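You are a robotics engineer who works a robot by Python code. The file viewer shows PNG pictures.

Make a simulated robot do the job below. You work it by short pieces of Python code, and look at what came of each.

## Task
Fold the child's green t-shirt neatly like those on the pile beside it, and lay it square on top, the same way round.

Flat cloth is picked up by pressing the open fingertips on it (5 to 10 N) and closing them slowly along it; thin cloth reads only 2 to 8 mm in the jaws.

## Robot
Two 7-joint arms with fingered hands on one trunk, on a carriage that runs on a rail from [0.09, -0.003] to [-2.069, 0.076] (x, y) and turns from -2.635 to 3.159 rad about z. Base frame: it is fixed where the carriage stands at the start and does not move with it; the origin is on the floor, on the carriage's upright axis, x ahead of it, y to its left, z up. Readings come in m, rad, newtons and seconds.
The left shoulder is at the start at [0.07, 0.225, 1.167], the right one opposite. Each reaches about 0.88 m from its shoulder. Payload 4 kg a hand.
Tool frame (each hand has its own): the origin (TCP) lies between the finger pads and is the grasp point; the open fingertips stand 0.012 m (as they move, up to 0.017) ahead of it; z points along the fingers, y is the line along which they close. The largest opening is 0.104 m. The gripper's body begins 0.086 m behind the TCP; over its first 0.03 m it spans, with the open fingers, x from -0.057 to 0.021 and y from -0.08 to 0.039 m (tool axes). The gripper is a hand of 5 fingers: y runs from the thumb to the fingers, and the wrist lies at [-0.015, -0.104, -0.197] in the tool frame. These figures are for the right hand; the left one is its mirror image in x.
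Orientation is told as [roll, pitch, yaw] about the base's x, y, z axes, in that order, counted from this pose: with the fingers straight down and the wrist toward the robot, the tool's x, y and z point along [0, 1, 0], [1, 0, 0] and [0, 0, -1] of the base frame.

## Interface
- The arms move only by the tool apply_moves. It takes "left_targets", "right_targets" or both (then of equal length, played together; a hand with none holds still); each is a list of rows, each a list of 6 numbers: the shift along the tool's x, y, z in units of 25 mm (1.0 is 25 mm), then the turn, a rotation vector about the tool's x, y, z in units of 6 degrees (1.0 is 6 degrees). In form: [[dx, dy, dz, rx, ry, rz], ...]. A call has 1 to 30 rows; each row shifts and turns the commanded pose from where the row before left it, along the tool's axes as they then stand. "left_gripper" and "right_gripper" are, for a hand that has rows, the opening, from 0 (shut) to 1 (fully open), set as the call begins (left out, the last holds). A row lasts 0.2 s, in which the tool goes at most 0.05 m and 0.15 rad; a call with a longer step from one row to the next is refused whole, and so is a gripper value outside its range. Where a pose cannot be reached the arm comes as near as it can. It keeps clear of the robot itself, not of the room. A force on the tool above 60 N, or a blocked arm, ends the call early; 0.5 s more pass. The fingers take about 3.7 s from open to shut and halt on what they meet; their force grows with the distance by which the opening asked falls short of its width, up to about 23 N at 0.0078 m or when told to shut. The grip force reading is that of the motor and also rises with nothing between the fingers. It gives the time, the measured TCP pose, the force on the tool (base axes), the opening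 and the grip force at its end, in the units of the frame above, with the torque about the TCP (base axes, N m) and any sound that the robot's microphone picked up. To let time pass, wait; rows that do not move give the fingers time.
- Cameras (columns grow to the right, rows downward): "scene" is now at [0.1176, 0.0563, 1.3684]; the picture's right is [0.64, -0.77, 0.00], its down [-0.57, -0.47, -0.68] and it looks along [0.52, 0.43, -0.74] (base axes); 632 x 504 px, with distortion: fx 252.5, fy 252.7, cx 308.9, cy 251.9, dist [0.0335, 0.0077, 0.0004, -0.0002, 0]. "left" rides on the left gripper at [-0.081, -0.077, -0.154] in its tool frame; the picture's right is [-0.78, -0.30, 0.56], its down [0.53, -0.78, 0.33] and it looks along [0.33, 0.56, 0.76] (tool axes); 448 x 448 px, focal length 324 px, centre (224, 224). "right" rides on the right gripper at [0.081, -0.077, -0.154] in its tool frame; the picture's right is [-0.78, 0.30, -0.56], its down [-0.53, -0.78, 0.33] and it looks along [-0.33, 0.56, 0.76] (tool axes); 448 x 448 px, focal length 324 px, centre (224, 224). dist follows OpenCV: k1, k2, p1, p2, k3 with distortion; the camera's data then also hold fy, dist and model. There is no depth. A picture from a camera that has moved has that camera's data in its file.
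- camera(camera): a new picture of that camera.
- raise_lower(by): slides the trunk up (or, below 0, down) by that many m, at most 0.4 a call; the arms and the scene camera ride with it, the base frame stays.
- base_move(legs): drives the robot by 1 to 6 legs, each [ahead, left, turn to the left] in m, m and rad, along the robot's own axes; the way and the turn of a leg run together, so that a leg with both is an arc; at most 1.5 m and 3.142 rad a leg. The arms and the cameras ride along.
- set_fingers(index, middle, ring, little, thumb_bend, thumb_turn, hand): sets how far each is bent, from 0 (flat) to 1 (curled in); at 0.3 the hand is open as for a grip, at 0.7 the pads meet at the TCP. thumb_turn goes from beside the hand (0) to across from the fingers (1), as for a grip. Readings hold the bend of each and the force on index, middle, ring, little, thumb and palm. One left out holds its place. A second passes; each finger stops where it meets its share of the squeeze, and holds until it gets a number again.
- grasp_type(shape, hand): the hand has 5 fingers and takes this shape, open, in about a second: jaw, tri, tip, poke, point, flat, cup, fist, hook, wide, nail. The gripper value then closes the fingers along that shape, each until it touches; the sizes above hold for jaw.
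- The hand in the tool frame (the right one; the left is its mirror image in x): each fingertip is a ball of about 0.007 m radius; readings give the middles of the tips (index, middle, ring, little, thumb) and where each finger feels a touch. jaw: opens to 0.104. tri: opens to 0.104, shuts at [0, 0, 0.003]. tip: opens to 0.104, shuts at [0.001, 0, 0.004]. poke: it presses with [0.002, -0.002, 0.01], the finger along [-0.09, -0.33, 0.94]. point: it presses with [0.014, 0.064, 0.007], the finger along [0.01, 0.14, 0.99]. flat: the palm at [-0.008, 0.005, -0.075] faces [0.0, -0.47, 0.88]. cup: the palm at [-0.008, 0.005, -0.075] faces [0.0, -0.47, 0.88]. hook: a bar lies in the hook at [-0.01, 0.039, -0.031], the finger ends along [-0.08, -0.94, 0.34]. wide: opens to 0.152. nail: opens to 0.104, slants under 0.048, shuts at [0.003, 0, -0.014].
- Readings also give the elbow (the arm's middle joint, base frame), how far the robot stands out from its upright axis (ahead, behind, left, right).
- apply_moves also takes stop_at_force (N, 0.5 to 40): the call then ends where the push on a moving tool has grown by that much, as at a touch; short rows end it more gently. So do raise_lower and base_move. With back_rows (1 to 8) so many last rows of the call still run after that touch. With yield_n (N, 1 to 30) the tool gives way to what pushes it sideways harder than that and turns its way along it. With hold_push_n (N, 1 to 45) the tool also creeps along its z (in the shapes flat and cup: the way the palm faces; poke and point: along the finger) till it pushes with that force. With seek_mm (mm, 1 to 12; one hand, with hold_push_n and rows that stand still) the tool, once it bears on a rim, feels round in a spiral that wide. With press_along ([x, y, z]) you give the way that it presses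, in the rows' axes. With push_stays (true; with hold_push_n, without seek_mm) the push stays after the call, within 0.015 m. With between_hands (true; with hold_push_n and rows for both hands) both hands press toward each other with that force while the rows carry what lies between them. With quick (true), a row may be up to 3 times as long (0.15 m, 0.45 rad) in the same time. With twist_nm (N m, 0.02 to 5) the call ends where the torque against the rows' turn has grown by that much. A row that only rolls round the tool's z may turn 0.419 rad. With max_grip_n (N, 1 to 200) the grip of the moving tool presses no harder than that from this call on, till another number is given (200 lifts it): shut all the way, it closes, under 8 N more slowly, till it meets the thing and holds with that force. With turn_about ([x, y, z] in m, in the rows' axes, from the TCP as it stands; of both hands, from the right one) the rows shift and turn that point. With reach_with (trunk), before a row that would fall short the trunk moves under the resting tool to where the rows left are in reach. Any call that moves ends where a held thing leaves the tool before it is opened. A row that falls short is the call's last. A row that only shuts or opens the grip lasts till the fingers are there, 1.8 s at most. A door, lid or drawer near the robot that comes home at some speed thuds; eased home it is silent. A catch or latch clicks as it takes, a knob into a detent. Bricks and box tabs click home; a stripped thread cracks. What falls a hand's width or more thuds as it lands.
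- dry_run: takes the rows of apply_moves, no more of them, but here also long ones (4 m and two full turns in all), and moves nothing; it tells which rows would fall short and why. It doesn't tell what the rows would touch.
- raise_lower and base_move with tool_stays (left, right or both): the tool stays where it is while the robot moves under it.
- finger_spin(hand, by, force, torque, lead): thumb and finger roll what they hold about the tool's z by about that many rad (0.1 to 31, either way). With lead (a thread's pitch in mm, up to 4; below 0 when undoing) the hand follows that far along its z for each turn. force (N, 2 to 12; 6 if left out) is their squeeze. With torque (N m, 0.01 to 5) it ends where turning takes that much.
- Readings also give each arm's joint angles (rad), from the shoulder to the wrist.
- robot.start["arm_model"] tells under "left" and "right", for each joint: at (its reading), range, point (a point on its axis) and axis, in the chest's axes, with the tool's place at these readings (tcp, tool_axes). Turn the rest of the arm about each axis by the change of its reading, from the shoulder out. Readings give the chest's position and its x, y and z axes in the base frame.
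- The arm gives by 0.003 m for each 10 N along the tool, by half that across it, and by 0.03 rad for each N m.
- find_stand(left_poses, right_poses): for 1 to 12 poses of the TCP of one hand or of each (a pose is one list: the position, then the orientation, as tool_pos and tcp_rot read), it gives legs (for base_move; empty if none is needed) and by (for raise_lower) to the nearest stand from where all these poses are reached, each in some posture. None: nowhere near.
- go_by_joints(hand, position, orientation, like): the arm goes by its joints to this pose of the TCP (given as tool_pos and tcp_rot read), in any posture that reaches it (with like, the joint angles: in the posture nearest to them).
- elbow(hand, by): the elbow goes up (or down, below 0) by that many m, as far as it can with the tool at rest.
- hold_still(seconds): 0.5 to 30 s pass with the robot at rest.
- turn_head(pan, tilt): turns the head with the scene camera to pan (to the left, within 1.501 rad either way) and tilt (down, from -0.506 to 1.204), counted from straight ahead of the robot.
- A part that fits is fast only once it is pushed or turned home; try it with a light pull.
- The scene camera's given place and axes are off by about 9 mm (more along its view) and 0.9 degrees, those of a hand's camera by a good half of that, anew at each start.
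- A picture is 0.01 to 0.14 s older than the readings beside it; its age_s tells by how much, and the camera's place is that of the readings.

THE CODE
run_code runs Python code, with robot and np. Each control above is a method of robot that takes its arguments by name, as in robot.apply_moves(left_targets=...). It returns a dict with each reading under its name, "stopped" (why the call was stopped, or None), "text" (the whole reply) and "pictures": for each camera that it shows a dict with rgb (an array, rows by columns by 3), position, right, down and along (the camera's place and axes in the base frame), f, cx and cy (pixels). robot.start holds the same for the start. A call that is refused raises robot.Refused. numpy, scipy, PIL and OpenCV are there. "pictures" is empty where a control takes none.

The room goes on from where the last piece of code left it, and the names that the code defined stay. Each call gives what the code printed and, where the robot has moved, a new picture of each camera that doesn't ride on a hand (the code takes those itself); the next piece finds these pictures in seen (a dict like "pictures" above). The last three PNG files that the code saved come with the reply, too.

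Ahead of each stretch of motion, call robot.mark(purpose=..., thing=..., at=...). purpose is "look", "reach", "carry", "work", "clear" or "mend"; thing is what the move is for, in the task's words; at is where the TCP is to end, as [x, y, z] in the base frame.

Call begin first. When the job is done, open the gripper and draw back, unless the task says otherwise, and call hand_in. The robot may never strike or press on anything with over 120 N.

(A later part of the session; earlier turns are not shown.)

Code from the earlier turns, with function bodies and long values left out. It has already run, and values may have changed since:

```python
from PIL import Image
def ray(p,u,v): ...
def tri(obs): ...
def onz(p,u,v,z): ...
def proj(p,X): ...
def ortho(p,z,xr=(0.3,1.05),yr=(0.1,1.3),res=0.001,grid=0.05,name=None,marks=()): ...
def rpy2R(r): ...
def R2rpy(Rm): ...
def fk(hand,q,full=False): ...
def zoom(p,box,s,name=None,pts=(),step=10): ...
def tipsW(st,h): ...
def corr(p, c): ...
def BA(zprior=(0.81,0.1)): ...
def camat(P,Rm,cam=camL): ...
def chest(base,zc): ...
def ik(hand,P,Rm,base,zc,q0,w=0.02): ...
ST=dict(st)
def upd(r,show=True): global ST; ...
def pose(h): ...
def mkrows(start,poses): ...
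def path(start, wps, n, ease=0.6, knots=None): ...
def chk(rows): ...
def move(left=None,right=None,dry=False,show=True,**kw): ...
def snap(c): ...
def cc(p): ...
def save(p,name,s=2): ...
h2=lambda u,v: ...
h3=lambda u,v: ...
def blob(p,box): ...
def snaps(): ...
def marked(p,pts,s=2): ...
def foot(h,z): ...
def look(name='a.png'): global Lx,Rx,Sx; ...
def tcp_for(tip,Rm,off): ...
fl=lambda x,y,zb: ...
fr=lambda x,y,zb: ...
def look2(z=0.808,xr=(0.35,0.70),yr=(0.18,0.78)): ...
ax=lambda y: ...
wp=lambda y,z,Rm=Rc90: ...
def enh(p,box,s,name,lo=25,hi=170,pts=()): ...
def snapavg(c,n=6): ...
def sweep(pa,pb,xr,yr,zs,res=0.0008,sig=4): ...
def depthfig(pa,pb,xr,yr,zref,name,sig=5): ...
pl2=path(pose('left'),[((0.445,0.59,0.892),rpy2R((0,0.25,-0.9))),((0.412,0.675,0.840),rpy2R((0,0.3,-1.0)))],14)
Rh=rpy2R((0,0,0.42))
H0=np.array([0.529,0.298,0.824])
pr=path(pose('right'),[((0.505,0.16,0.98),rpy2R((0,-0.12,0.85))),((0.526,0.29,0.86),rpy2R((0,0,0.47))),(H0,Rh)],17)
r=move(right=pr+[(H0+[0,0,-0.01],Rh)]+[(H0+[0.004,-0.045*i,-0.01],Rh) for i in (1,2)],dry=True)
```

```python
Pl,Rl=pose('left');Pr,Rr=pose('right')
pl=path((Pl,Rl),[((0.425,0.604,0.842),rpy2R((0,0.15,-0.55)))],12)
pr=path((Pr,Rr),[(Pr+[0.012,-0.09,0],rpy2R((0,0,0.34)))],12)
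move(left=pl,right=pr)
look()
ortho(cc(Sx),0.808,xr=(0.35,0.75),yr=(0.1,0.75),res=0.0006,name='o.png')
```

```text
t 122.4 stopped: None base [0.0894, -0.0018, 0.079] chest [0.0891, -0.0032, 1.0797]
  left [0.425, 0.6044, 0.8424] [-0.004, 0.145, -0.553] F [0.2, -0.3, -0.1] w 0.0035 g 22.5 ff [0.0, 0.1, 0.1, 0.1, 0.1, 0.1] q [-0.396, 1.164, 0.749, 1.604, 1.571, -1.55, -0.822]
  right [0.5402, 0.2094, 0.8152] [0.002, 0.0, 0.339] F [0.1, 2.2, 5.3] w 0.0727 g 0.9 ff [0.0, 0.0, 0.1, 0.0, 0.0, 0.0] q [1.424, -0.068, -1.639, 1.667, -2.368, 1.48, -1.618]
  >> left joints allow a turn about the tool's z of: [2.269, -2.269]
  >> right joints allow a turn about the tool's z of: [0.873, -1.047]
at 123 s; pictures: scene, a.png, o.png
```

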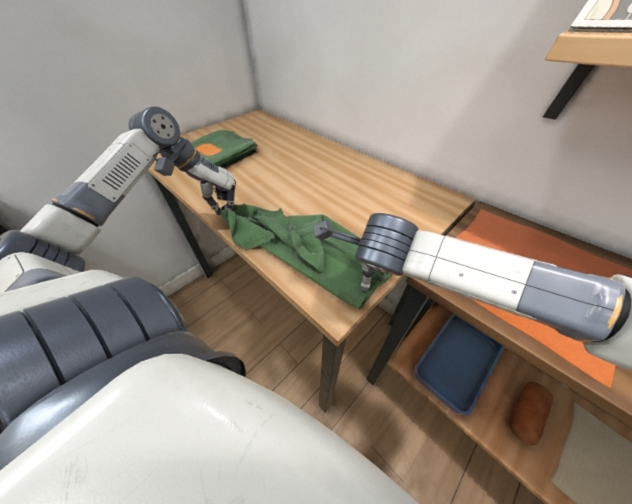

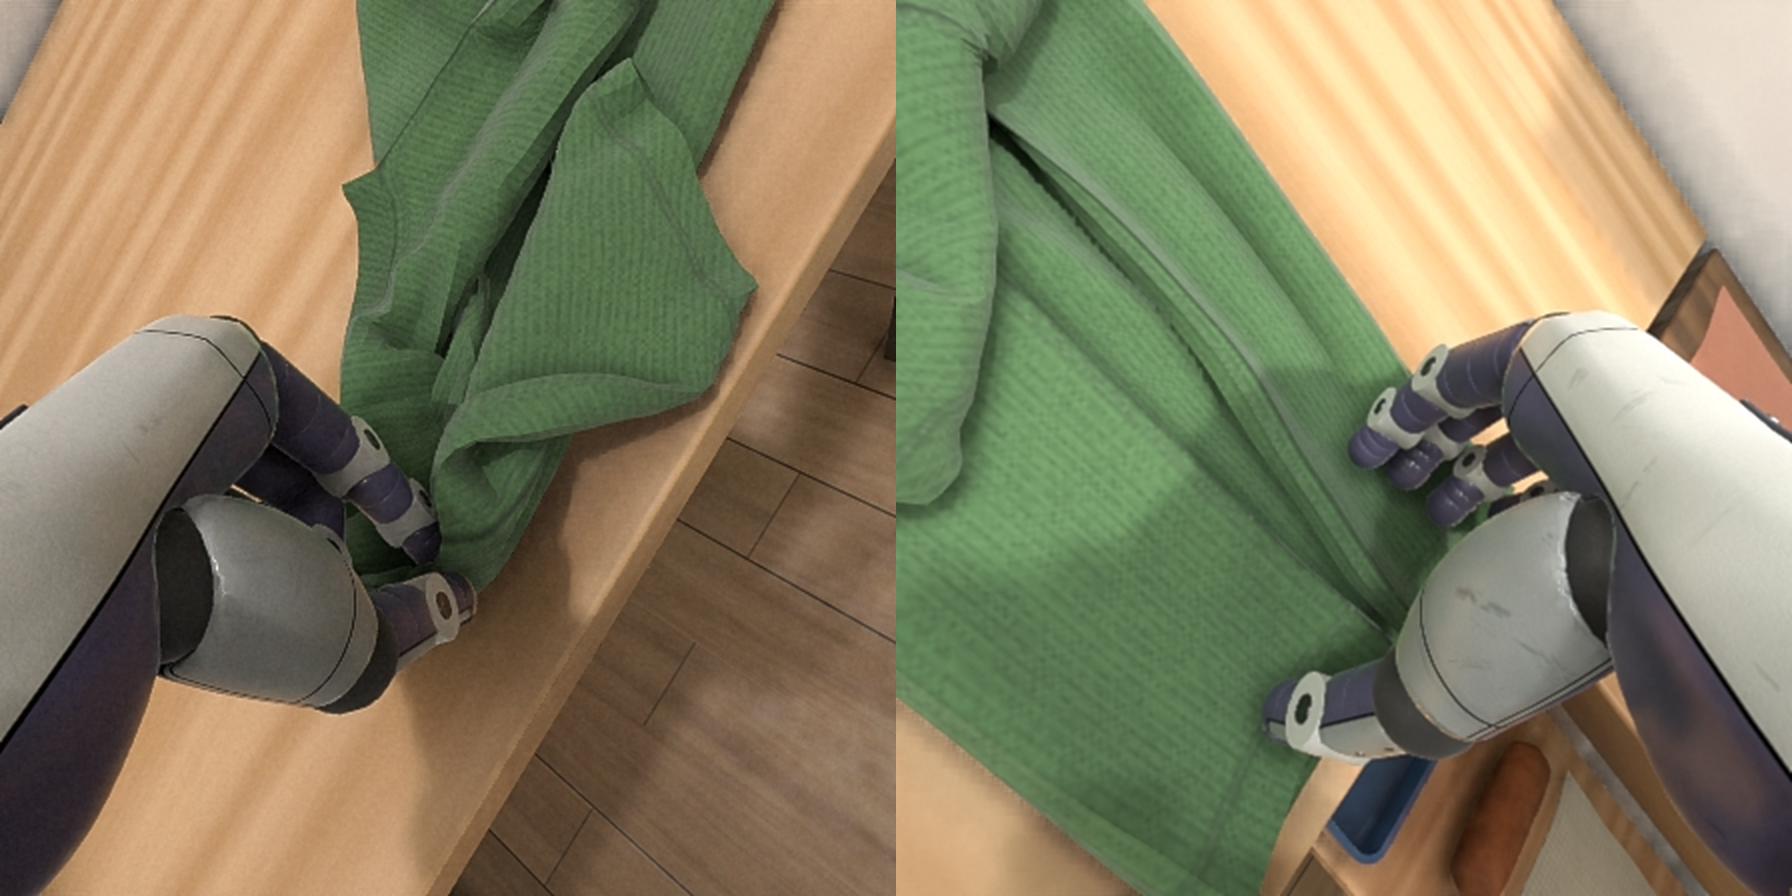

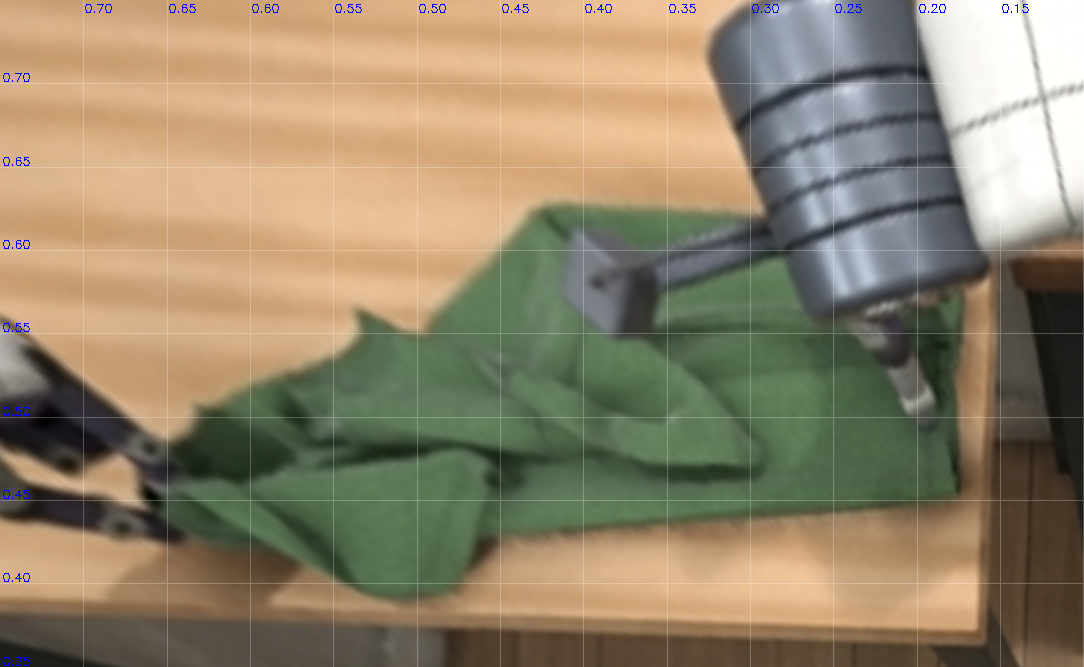

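```python
ql,qr=np.array(ST['left_joint angles']),np.array(ST['right_joint angles'])
for hd in [0.7,0.85,1.0,1.1]:
    print('heading',hd);q=ql
    for P,r in [((0.425,0.604,0.842),(0,0.15,-0.55)),((0.39,0.63,0.835),(0,0,-0.2)),((0.44,0.49,0.814),(0,0,0.3)),((0.58,0.55,0.83),(0,-0.2,0.3)),((0.465,0.64,0.814),(0,0,0.15))]:
        q,e,er=ik('left',P,rpy2R(r),(0.0895,-0.003,hd),1.08,q);print('  L',P,q.round(2),round(e,3),round(er,3))
    q=qr
    for P,r in [((0.49,0.33,0.825),(0,0,0.8)),((0.77,0.54,0.84),(0,-0.35,0.9)),((0.52,0.55,0.83),(0,0,0.8)),((0.60,0.625,0.814),(0,0,1.6))]:
        q,e,er=ik('right',P,rpy2R(r),(0.0895,-0.003,hd),1.08,q);print('  R',P,q.round(2),round(e,3),round(er,3))
```

```text
heading 0.7
  L (0.425, 0.604, 0.842) [ 0.99  0.36 -0.28  1.14  0.95 -1.81 -0.99] 0.0 0.0
  L (0.39, 0.63, 0.835) [ 0.79  0.43 -0.07  1.35  0.93 -1.69 -0.75] 0.0 0.0
  L (0.44, 0.49, 0.814) [ 0.55  0.16 -0.19  1.84  0.38 -1.69 -0.06] 0.0 0.0
  L (0.58, 0.55, 0.83) [ 0.8   0.05 -0.22  1.33  0.35 -1.27 -0.15] 0.0 0.0
  L (0.465, 0.64, 0.814) [ 0.85  0.27 -0.11  1.23  0.61 -1.49 -0.47] 0.0 0.0
  R (0.49, 0.33, 0.825) [ 1.45  0.42 -1.62  1.95 -2.35  1.44 -1.65] 0.0 0.0
  R (0.77, 0.54, 0.84) [ 1.41 -0.16 -1.37  0.15 -2.04  0.46 -2.88] 0.003 0.009
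  R (0.52, 0.55, 0.83) [ 1.46 -0.19 -1.54  0.82 -2.23  1.16 -2.1 ] 0.0 0.0
  R (0.6, 0.625, 0.814) [ 1.52 -0.19 -1.9   0.57 -1.57  0.54 -2.98] 0.043 0.298
heading 0.85
  L (0.425, 0.604, 0.842) [ 1.11  0.15 -0.34  0.91  0.87 -1.76 -1.08] 0.0 0.0
  L (0.39, 0.63, 0.835) [ 0.92  0.24 -0.17  1.18  0.85 -1.66 -0.82] 0.0 0.0
  L (0.44, 0.49, 0.814) [ 0.62 -0.   -0.28  1.7   0.32 -1.65 -0.13] 0.0 0.0
  L (0.58, 0.55, 0.83) [ 0.89 -0.13 -0.27  1.13  0.32 -1.19 -0.21] 0.0 0.0
  L (0.465, 0.64, 0.814) [ 0.97  0.09 -0.18  1.03  0.55 -1.42 -0.54] 0.0 0.0
  R (0.49, 0.33, 0.825) [ 1.45  0.62 -1.62  2.08 -2.36  1.49 -1.58] 0.0 0.0
  R (0.77, 0.54, 0.84) [ 1.44  0.28 -1.62  0.73 -2.26  0.57 -2.32] 0.0 0.0
  R (0.52, 0.55, 0.83) [ 1.52  0.07 -1.66  1.08 -2.18  1.19 -1.92] 0.0 0.0
  R (0.6, 0.625, 0.814) [ 1.54  0.02 -1.87  0.69 -1.57  0.6  -2.98] 0.028 0.229
heading 1.0
  L (0.425, 0.604, 0.842) [ 1.26 -0.08 -0.34  0.57  0.79 -1.65 -1.22] 0.0 0.001
  L (0.39, 0.63, 0.835) [ 1.04  0.04 -0.2   0.96  0.76 -1.61 -0.92] 0.0 0.0
  L (0.44, 0.49, 0.814) [ 0.67 -0.18 -0.33  1.55  0.25 -1.6  -0.22] 0.0 0.0
  L (0.58, 0.55, 0.83) [ 0.99 -0.31 -0.28  0.88  0.3  -1.08 -0.29] 0.0 0.0
  L (0.465, 0.64, 0.814) [ 1.1  -0.11 -0.19  0.75  0.5  -1.32 -0.63] 0.0 0.0
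  R (0.49, 0.33, 0.825) [ 1.44  0.82 -1.63  2.2  -2.38  1.52 -1.52] 0.0 0.0
  R (0.77, 0.54, 0.84) [ 1.46  0.57 -1.66  1.01 -2.38  0.63 -2.12] 0.0 0.0
  R (0.52, 0.55, 0.83) [ 1.53  0.31 -1.67  1.29 -2.2   1.24 -1.82] 0.0 0.0
  R (0.6, 0.625, 0.814) [ 1.55  0.25 -1.85  0.82 -1.57  0.64 -2.98] 0.018 0.164
heading 1.1
  L (0.425, 0.604, 0.842) [ 1.46 -0.25 -0.23  0.14  0.69 -1.48 -1.38] 0.003 0.017
  L (0.39, 0.63, 0.835) [ 1.12 -0.12 -0.14  0.77  0.65 -1.57 -1.02] 0.0 0.0
  L (0.44, 0.49, 0.814) [ 0.68 -0.34 -0.3   1.43  0.16 -1.57 -0.32] 0.0 0.0
  L (0.58, 0.55, 0.83) [ 1.1  -0.38 -0.41  0.66  0.42 -0.96 -0.29] 0.0 0.0
  L (0.465, 0.64, 0.814) [ 1.24 -0.21 -0.3   0.45  0.61 -1.17 -0.68] 0.0 0.0
  R (0.49, 0.33, 0.825) [ 1.44  0.97 -1.63  2.28 -2.39  1.54 -1.48] 0.0 0.0
  R (0.77, 0.54, 0.84) [ 1.46  0.76 -1.67  1.15 -2.43  0.67 -2.05] 0.0 0.0
  R (0.52, 0.55, 0.83) [ 1.54  0.47 -1.67  1.41 -2.22  1.28 -1.76] 0.0 0.0
  R (0.6, 0.625, 0.814) [ 1.56  0.41 -1.84  0.92 -1.57  0.66 -2.98] 0.013 0.126
at 123 s; pictures: none, as the robot has not moved
```

```python
pr=path(pose('right'),[((0.538,0.215,0.85),rpy2R((0,0,0.36))),((0.53,0.265,0.895),rpy2R((0,0,0.5)))],7)
r=move(right=pr,dry=True)
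robot.mark(purpose='mend',thing='green t-shirt: reach for the far sleeve',at=[0.49,0.33,0.83])
move(right=pr,right_gripper=0.4)
R9=snapavg('right',3)
upd(robot.base_move(legs=[[0,0,0.77]],tool_stays='both'))
upd(robot.turn_head(pan=-0.12,tilt=0.83))
look()
enh(Rx,(0,40,260,330),4,'b.png',25,190)
```

```text
[(np.float64(0.019), np.float64(0.041))]
every row is in reach
right fingertips at the last pose, as now bent (base frame): [[0.563, 0.288, 0.888], [0.573, 0.274, 0.888], [0.576, 0.256, 0.891], [0.585, 0.244, 0.904], [0.491, 0.243, 0.889]]
t 123.7 stopped: stopped in row 4 (right hand): the held thing left the tool; the commanded pose is now the measured one base [0.0894, -0.0018, 0.079] chest [0.0895, -0.0033, 1.0815]
  left [0.4251, 0.6043, 0.8421] [-0.004, 0.145, -0.553] F [0.2, 0.1, 0.0] w 0.0035 g 23.0 ff [0.0, 0.0, 0.0, 0.1, 0.0, 0.0] q [-0.398, 1.162, 0.745, 1.602, 1.571, -1.546, -0.826]
  right [0.5367, 0.2183, 0.8569] [-0.002, 0.003, 0.381] F [0.0, 0.2, -0.2] w 0.0381 g 0.1 ff [0.0, 0.0, 0.1, 0.0, 0.0, 0.0] q [1.475, -0.086, -1.566, 1.667, -2.302, 1.515, -1.686]
  >> right joints allow a turn about the tool's z of: [0.873, -1.047]
  >> stopped in row 4 (right hand): the held thing left the tool; the commanded pose is now the measured one
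t 125.2 stopped: None base [0.0876, -0.0004, 0.167] chest [0.0896, -0.0032, 1.0815]
  left [0.4252, 0.6046, 0.8416] [-0.009, 0.143, -0.557] F [-0.2, 0.0, 0.0] w 0.0035 g 22.8 ff [0.1, 0.0, 0.1, 0.0, 0.1, 0.0] q [-0.23, 1.335, 0.394, 1.567, 1.709, -1.382, -0.82]
  right [0.5364, 0.2189, 0.8568] [0.0, 0.002, 0.386] F [0.0, 0.4, 0.1] w 0.039 g 0.0 ff [0.0, 0.0, 0.0, 0.0, 0.0, 0.0] q [1.48, 0.017, -1.567, 1.744, -2.302, 1.546, -1.632]
  >> cut short: leg 1
t 126.7 stopped: None base [0.0876, -0.0004, 0.167] chest [0.0896, -0.0033, 1.0815]
  left [0.4251, 0.6048, 0.8417] [-0.009, 0.143, -0.557] F [-0.1, 0.0, 0.1] w 0.0035 g 23.3 ff [0.1, 0.0, 0.1, 0.0, 0.0, 0.1] q [-0.23, 1.333, 0.398, 1.567, 1.707, -1.384, -0.82]
  right [0.5363, 0.219, 0.8568] [0.0, 0.002, 0.386] F [0.1, 0.0, 0.0] w 0.039 g 0.1 ff [0.0, 0.1, 0.0, 0.0, 0.0, 0.0] q [1.48, 0.016, -1.567, 1.744, -2.302, 1.545, -1.634]
at 127 s; pictures: scene, a.png, b.png
```

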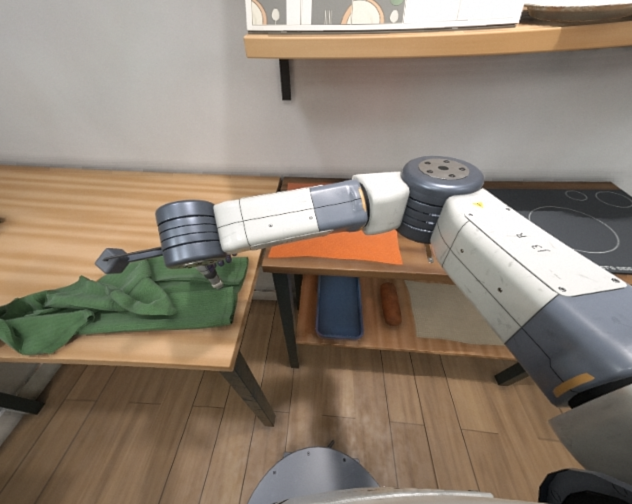

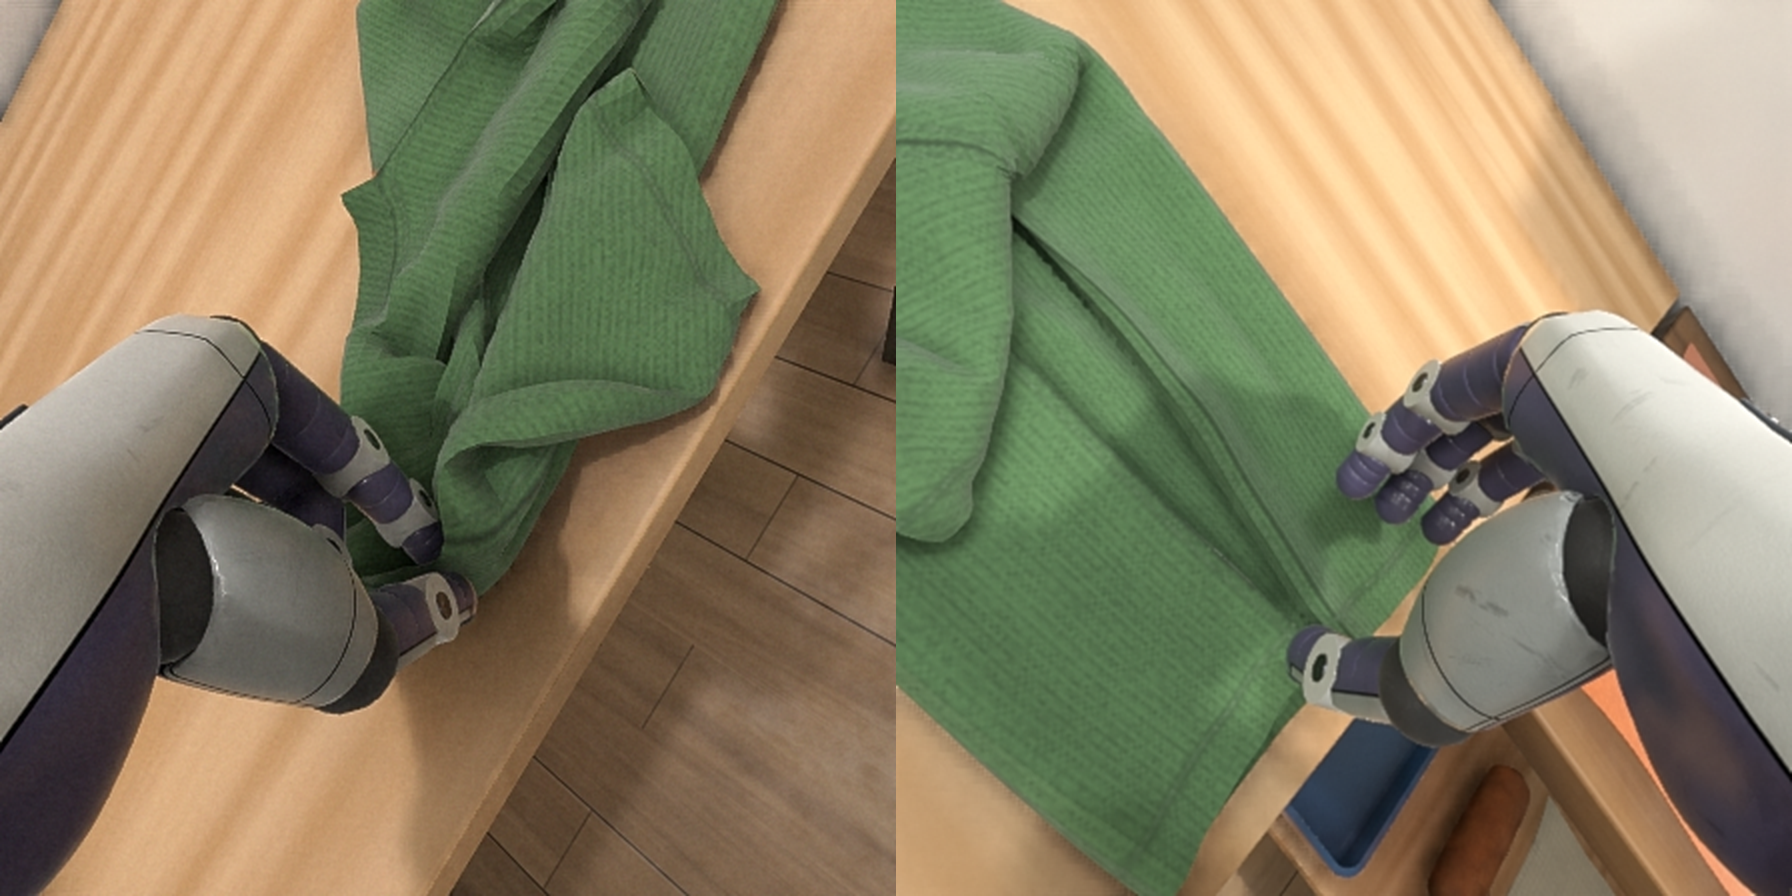

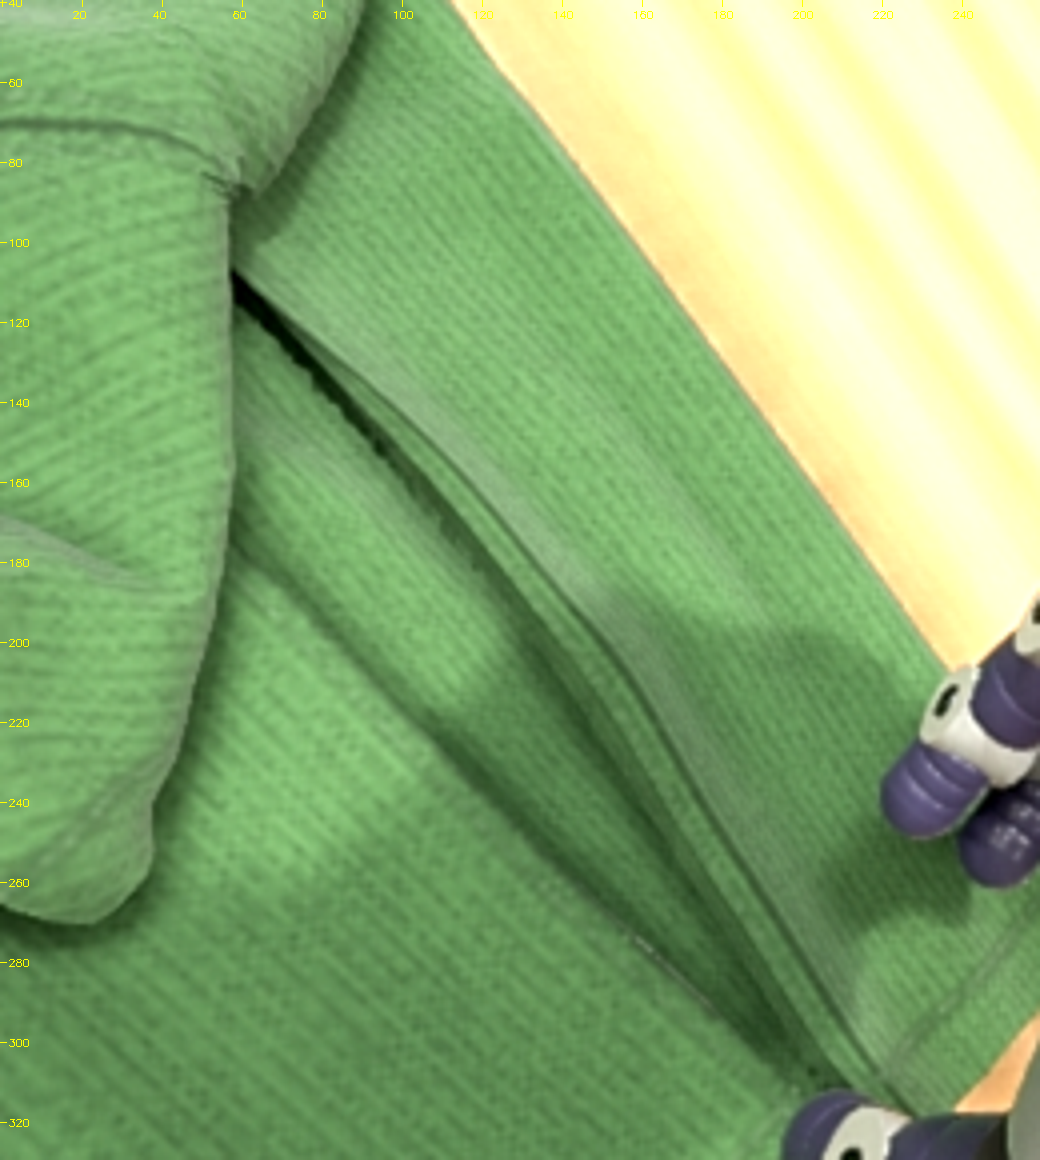

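```python
pr=path(pose('right'),[((0.53,0.27,0.895),rpy2R((0,0,0.5)))],5)
move(right=pr)
r=upd(robot.base_move(legs=[[0,0,0.68]],tool_stays='both'))
print(r['text'])
```

```text
t 128.2 stopped: None base [0.0876, -0.0004, 0.167] chest [0.0897, -0.0034, 1.0815]
  left [0.4252, 0.6048, 0.8418] [-0.007, 0.143, -0.557] F [0.1, -0.1, 0.0] w 0.0035 g 23.1 ff [0.0, 0.0, 0.0, 0.0, 0.0, 0.1] q [-0.23, 1.333, 0.396, 1.567, 1.707, -1.384, -0.82]
  right [0.5305, 0.2702, 0.8952] [0.003, -0.002, 0.501] F [0.2, -0.1, 0.0] w 0.039 g 0.2 ff [0.0, 0.0, 0.1, 0.0, 0.1, 0.0] q [1.543, -0.099, -1.513, 1.599, -2.229, 1.491, -1.773]
  >> right joints allow a turn about the tool's z of: [0.873, -0.873]
t 129.3 stopped: None base [0.0871, -0.0007, 0.195] chest [0.0896, -0.0033, 1.0815]
  left [0.4251, 0.6047, 0.8417] [-0.009, 0.145, -0.56] F [0.2, 0.1, 0.0] w 0.0035 g 22.4 ff [0.0, 0.1, 0.0, 0.0, 0.0, 0.1] q [-0.122, 1.414, 0.204, 1.555, 1.784, -1.306, -0.831]
  right [0.5305, 0.2696, 0.8951] [-0.003, 0.002, 0.497] F [-0.2, 0.0, 0.0] w 0.039 g 0.0 ff [0.1, 0.0, 0.0, 0.0, 0.0, 0.1] q [1.548, -0.072, -1.517, 1.618, -2.224, 1.508, -1.758]
  >> cut short: leg 1
time_s: 129.3
left_tool_pos: [0.4251, 0.6047, 0.8417]
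left_tcp_rot: [-0.009, 0.145, -0.56]
left_contact_force: [0.2, 0.1, 0.0]
left_torque: [-0.03, 0.01, -0.02]
left_grip_width: 0.0035
left_grip_force: 22.4
left_shape: tip
left_bend: [0.7, 1.0, 1.0, 1.0, 0.68, 1.0]
left_finger forces: [0.0, 0.1, 0.0, 0.0, 0.0, 0.1]
left_fingertips: [[-0.0016, 0.0056, 0.0027], [0.0085, -0.0026, -0.059], [0.0255, -0.0044, -0.0647], [0.0372, -0.0062, -0.0699], [-0.0003, -0.0092, 0.0025]]
left_joint angles: [-0.122, 1.414, 0.204, 1.555, 1.784, -1.306, -0.831]
left_elbow: [0.0651, 0.564, 1.03]
right_tool_pos: [0.5305, 0.2696, 0.8951]
right_tcp_rot: [-0.003, 0.002, 0.497]
right_contact_force: [-0.2, 0.0, 0.0]
right_torque: [0.0, -0.03, 0.0]
right_grip_width: 0.039
right_grip_force: 0.0
right_shape: jaw
right_bend: [0.54, 0.54, 0.54, 0.54, 0.55, 1.0]
right_finger forces: [0.1, 0.0, 0.0, 0.0, 0.0, 0.1]
right_fingertips: [[0.0064, 0.0276, 0.0037], [-0.0112, 0.0281, 0.0044], [-0.0281, 0.028, 0.0008], [-0.0427, 0.0302, -0.0121], [-0.0004, -0.0292, 0.0034]]
right_joint angles: [1.548, -0.072, -1.517, 1.618, -2.224, 1.508, -1.758]
right_elbow: [0.524, -0.103, 1.075]
trunk travel left (down, up): [-0.577, 0.363]
robot x, y, heading: [0.0871, -0.0007, 0.195]
stands out: [0.55, 2.35, 0.66, 0.28]
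chest position: [0.0896, -0.0033, 1.0815]
chest axes: [[0.9818, 0.1901, 0.0], [-0.1901, 0.9818, 0.0], [0.0, 0.0, 1.0]]
head pan, tilt: [-0.119, 0.829]
cut short: leg 1
at 129 s; pictures: scene
```

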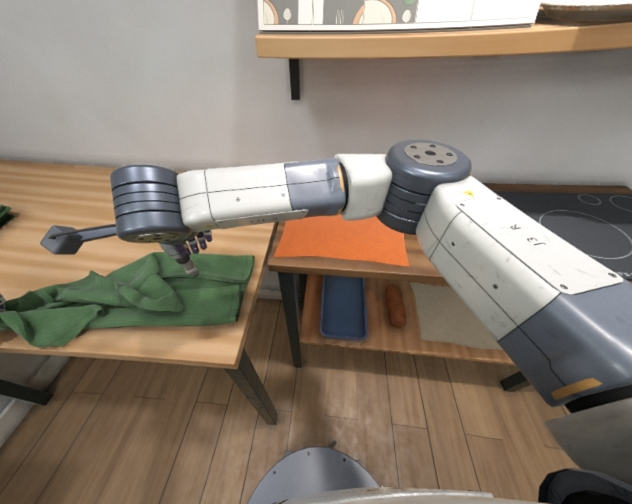

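```python
upd(robot.elbow(hand='left',by=-0.09));print(ST['left_elbow'])
r=upd(robot.base_move(legs=[[0,0,0.655]],tool_stays='both'));print(ST['left_elbow'])
```

```text
t 130.4 stopped: None base [0.0871, -0.0007, 0.195] chest [0.0898, -0.0032, 1.0813]
  left [0.4252, 0.6048, 0.8416] [-0.009, 0.143, -0.56] F [0.1, 0.1, 0.0] w 0.0035 g 23.3 ff [0.1, 0.0, 0.1, 0.0, 0.0, 0.0] q [0.131, 1.108, 0.3, 1.555, 1.461, -1.635, -0.815]
  right [0.5306, 0.2699, 0.8949] [-0.003, 0.002, 0.497] F [0.1, -0.2, 0.1] w 0.039 g 0.0 ff [0.0, 0.1, 0.0, 0.0, 0.1, 0.1] q [1.548, -0.073, -1.517, 1.618, -2.224, 1.508, -1.758]
[0.095, 0.54, 0.939]
t 136.2 stopped: None base [0.0912, -0.0039, 0.833] chest [0.0896, -0.0032, 1.087]
  left [0.4345, 0.5993, 0.8416] [-0.005, 0.145, -0.574] F [0.0, 0.0, 0.1] w 0.0035 g 23.0 ff [0.0, 0.1, 0.0, 0.0, 0.1, 0.0] q [1.154, 0.258, -0.586, 0.901, 1.124, -1.648, -1.035]
  right [0.5348, 0.2627, 0.8951] [0.0, 0.002, 0.485] F [-0.1, 0.3, 0.0] w 0.0391 g 0.1 ff [0.0, 0.1, 0.1, 0.1, 0.1, 0.0] q [1.513, 0.75, -1.489, 2.192, -2.218, 1.747, -1.435]
[0.124, 0.48, 0.968]
at 136 s; pictures: scene
```

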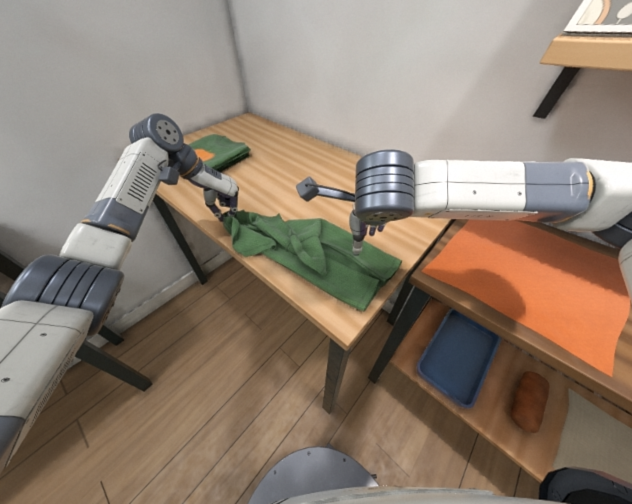

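```python
S10,R10=snapavg('scene',4),snapavg('right',4)
enh(R10,(0,130,240,400),4,'a.png',25,190)
ortho(cc(R10),0.82,xr=(0.40,0.66),yr=(0.22,0.52),res=0.0003,grid=0.02,name='b.png')
enh(S10,(210,190,410,320),6,'c.png',25,190)
```

```text
at 137 s; pictures: a.png, b.png, c.png
```

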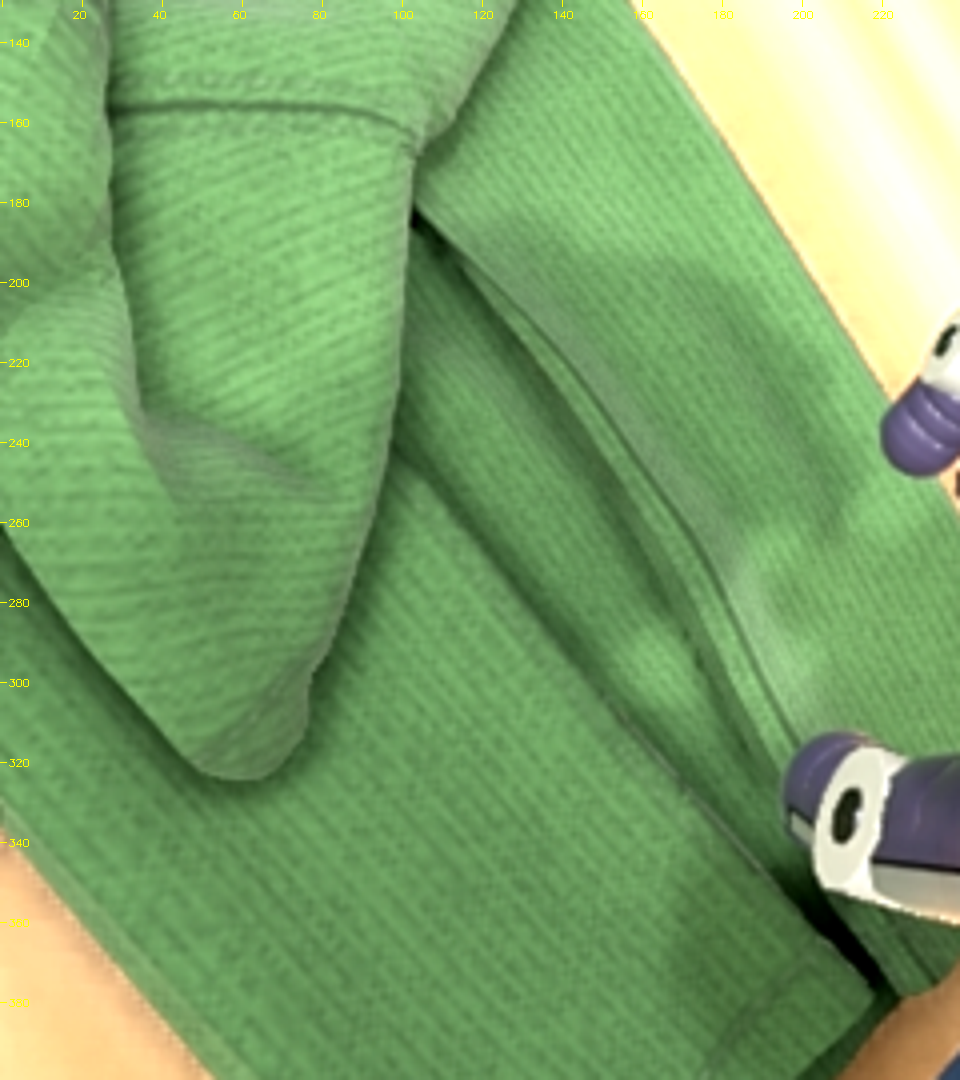

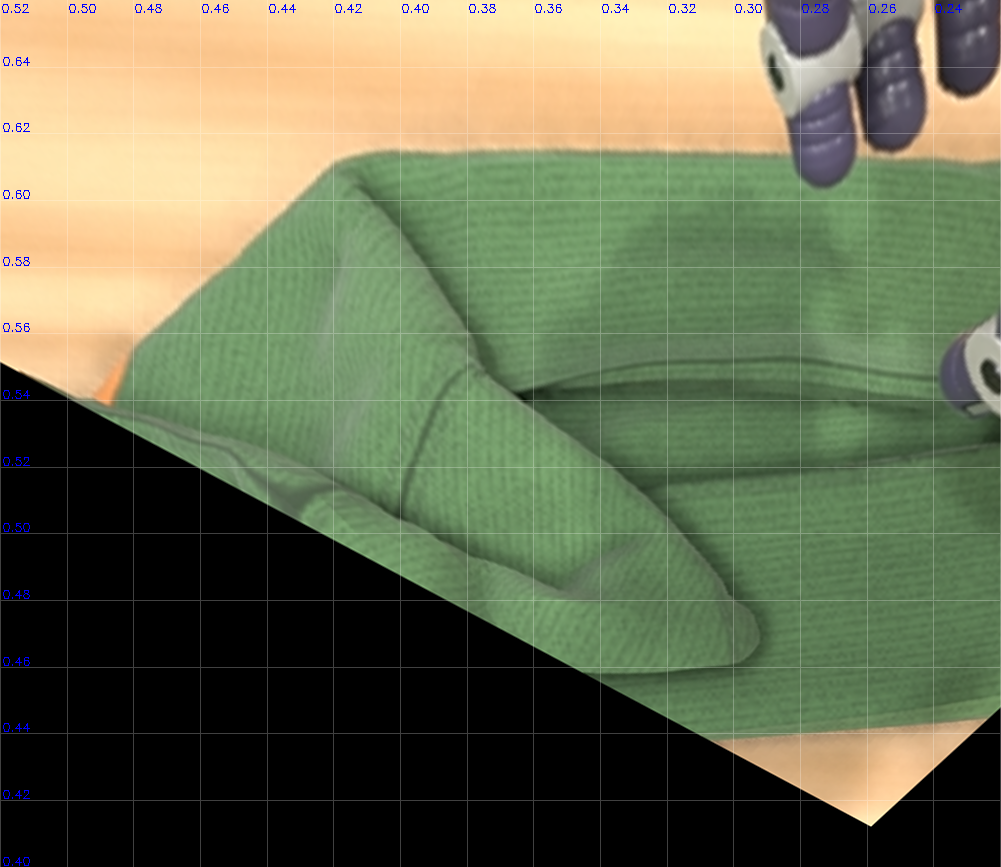

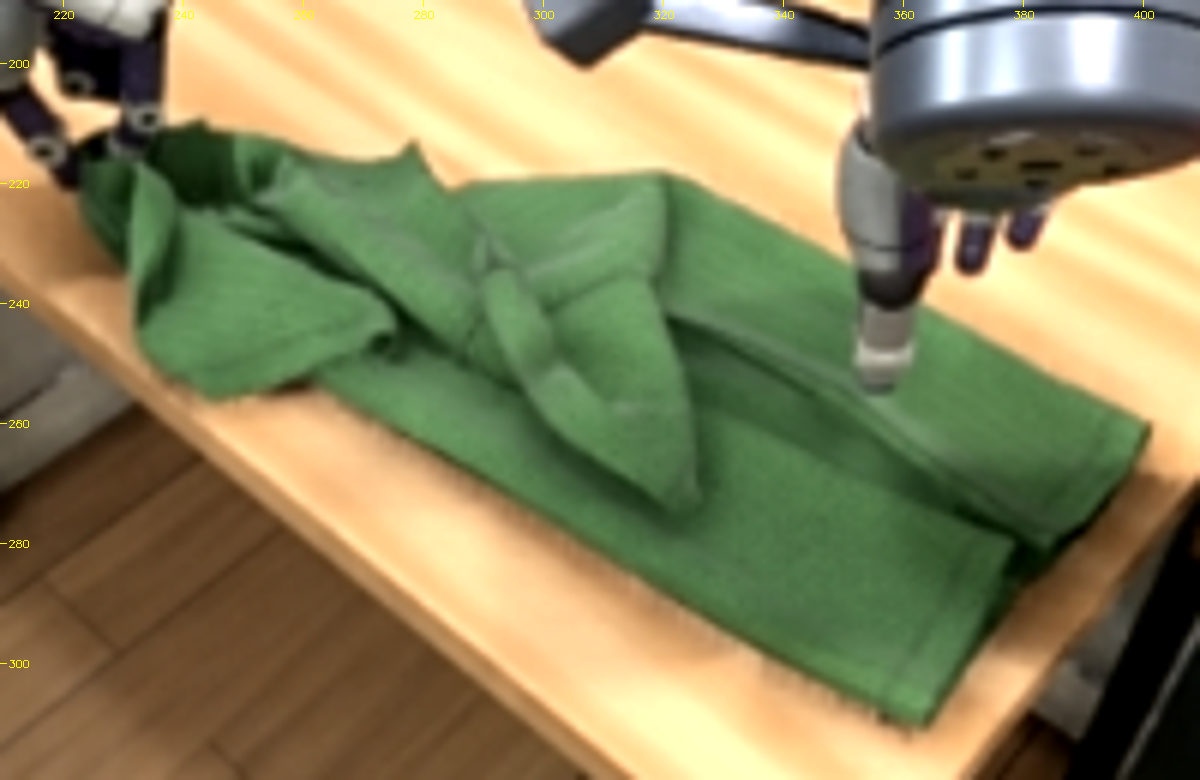

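```python
c10,cs10=cc(R10),cc(S10)
for nm,a,b in [('tip',(62,323),(323.5,275)),('junction',(35,236),(309,257)),('armpit',(103,165),(318,236.5)),('bump',(28,197),(302,251))]:
    X,e=tri([(c10,*a),(cs10,*b)]);print(nm,X,np.round(e,4))
zs=np.arange(0.80,0.86,0.001)
depthfig(cc(R9),c10,(0.42,0.58),(0.26,0.42),0.82,'a.png')
Rw=rpy2R((0,0,0.0))
W0=np.array([0.483,0.33,0.822])
pr=path(pose('right'),[((0.49,0.322,0.862),rpy2R((0,0,0.08))),(W0,Rw)],11)
ext=path(pr[-1],[((0.49,0.34,0.87),Rw),((0.60,0.45,0.95),rpy2R((0,-0.1,0.45))),((0.78,0.52,0.85),rpy2R((0,-0.35,0.9)))],18)
r=move(right=pr+ext,dry=True)
```

```text
tip [0.4666 0.2944 0.8163] [0.0009 0.0009]
junction [0.4799 0.3486 0.8261] [0.0005 0.0005]
armpit [0.5466 0.3756 0.8257] [0.0002 0.0002]
bump [0.4911 0.3782 0.8162] [0.0024 0.0024]
[(np.float64(0.0359), np.float64(0.087))]
every row is in reach
right fingertips at the last pose, as now bent (base frame): [[0.792, 0.545, 0.856], [0.806, 0.535, 0.856], [0.818, 0.523, 0.859], [0.828, 0.512, 0.872], [0.764, 0.499, 0.838]]
at 137 s; pictures: scene, a.png
```

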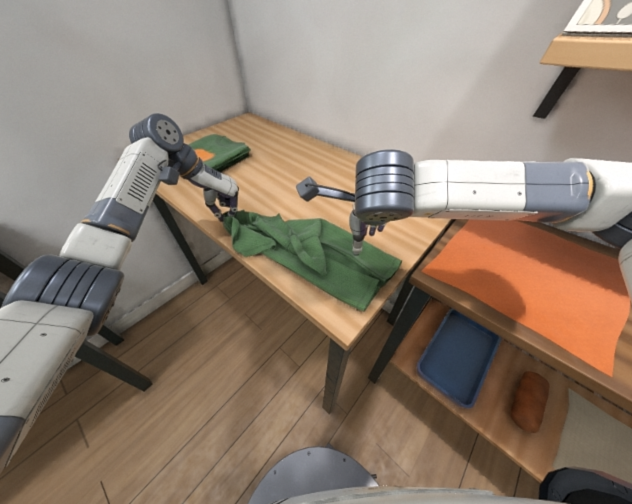

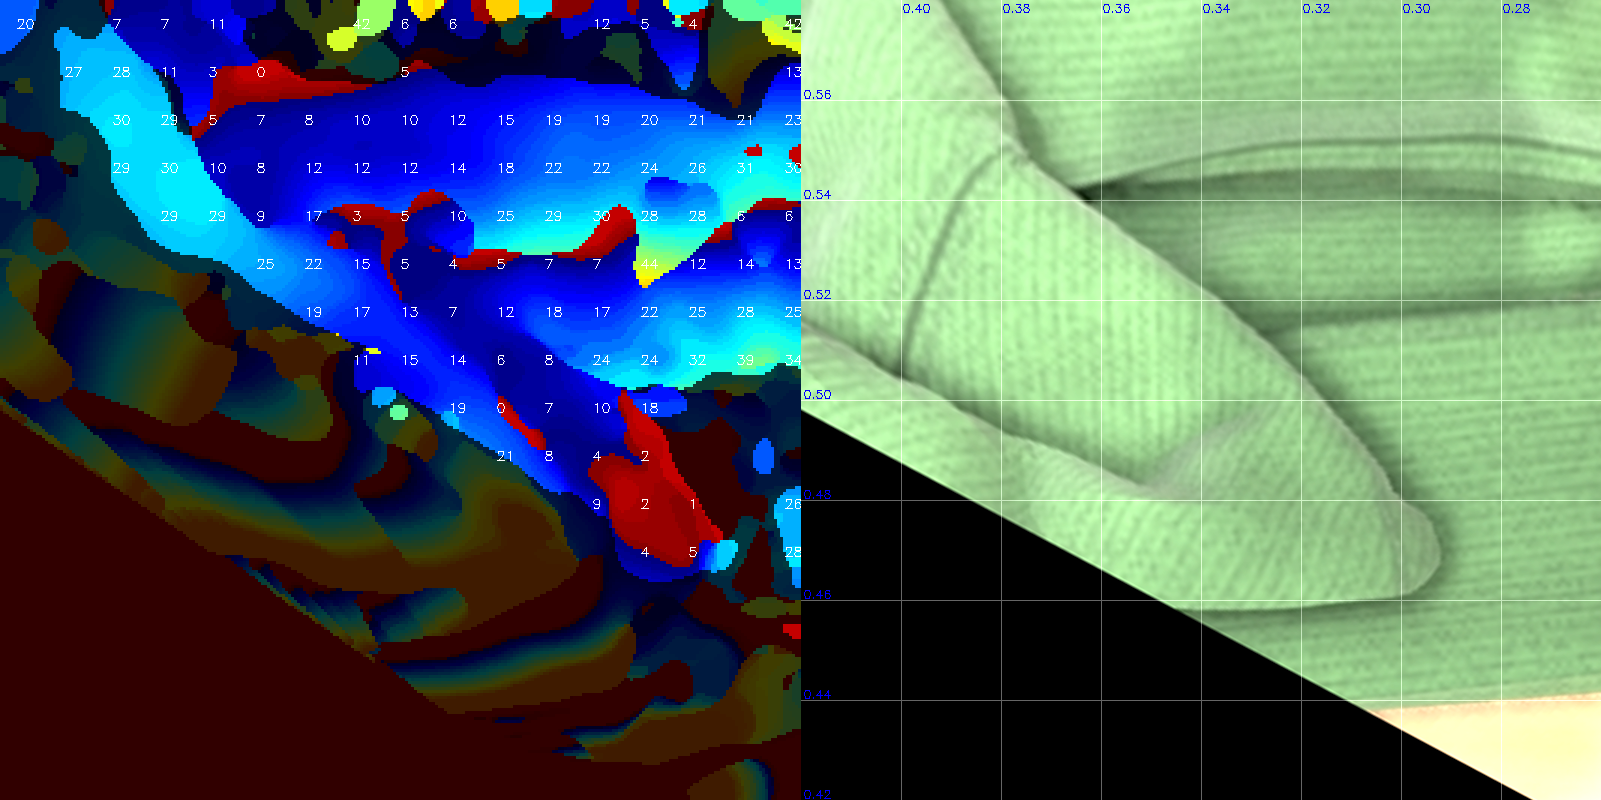

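```python
W0=np.array([0.485,0.329,0.8205])
pr=path(pose('right'),[((0.49,0.322,0.858),rpy2R((0,0,0.08))),(W0,Rw)],12)
robot.mark(purpose='mend',thing='green t-shirt: take the far sleeve',at=list(W0))
move(right=pr,right_gripper=0.6)
Rb=snap('right')
upd(robot.apply_moves(right_targets=[[0]*6]*11,right_gripper=0))
look()
Image.fromarray(np.hstack([enh(Rb,(90,170,290,400),4,None,15,170),enh(Rx,(90,170,290,400),4,None,15,170)])).save('b.png')
```

```text
t 139.4 stopped: None base [0.0912, -0.0039, 0.833] chest [0.0896, -0.0035, 1.0796]
  left [0.4343, 0.599, 0.8407] [-0.005, 0.147, -0.572] F [0.1, 0.0, -0.3] w 0.0035 g 23.8 ff [0.1, 0.1, 0.1, 0.0, 0.0, 0.0] q [1.162, 0.258, -0.583, 0.904, 1.124, -1.66, -1.028]
  right [0.485, 0.3285, 0.8205] [-0.002, -0.002, 0.004] F [0.0, 0.0, 0.4] w 0.0627 g 0.0 ff [0.0, 0.1, 0.0, 0.0, 0.0, 0.0] q [1.691, 0.295, -1.89, 1.854, -1.981, 1.742, -0.749]
  >> right joints allow a turn about the tool's z of: [4.189, -1.745]
t 144.7 stopped: None base [0.0912, -0.0039, 0.833] chest [0.0896, -0.0033, 1.0796]
  left [0.4344, 0.5992, 0.8417] [-0.005, 0.145, -0.572] F [0.1, 0.0, -0.1] w 0.0035 g 22.2 ff [0.1, 0.1, 0.0, 0.0, 0.1, 0.1] q [1.164, 0.258, -0.583, 0.904, 1.124, -1.66, -1.026]
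  right [0.4849, 0.3288, 0.8211] [-0.002, 0.0, 0.004] F [0.3, 0.0, 0.4] w 0.0 g 23.3 ff [0.0, 0.0, 0.1, 0.0, 0.0, 0.0] q [1.691, 0.295, -1.89, 1.854, -1.979, 1.742, -0.75]
  >> right joints allow a turn about the tool's z of: [4.189, -1.745]
at 145 s; pictures: scene, a.png, b.png
```

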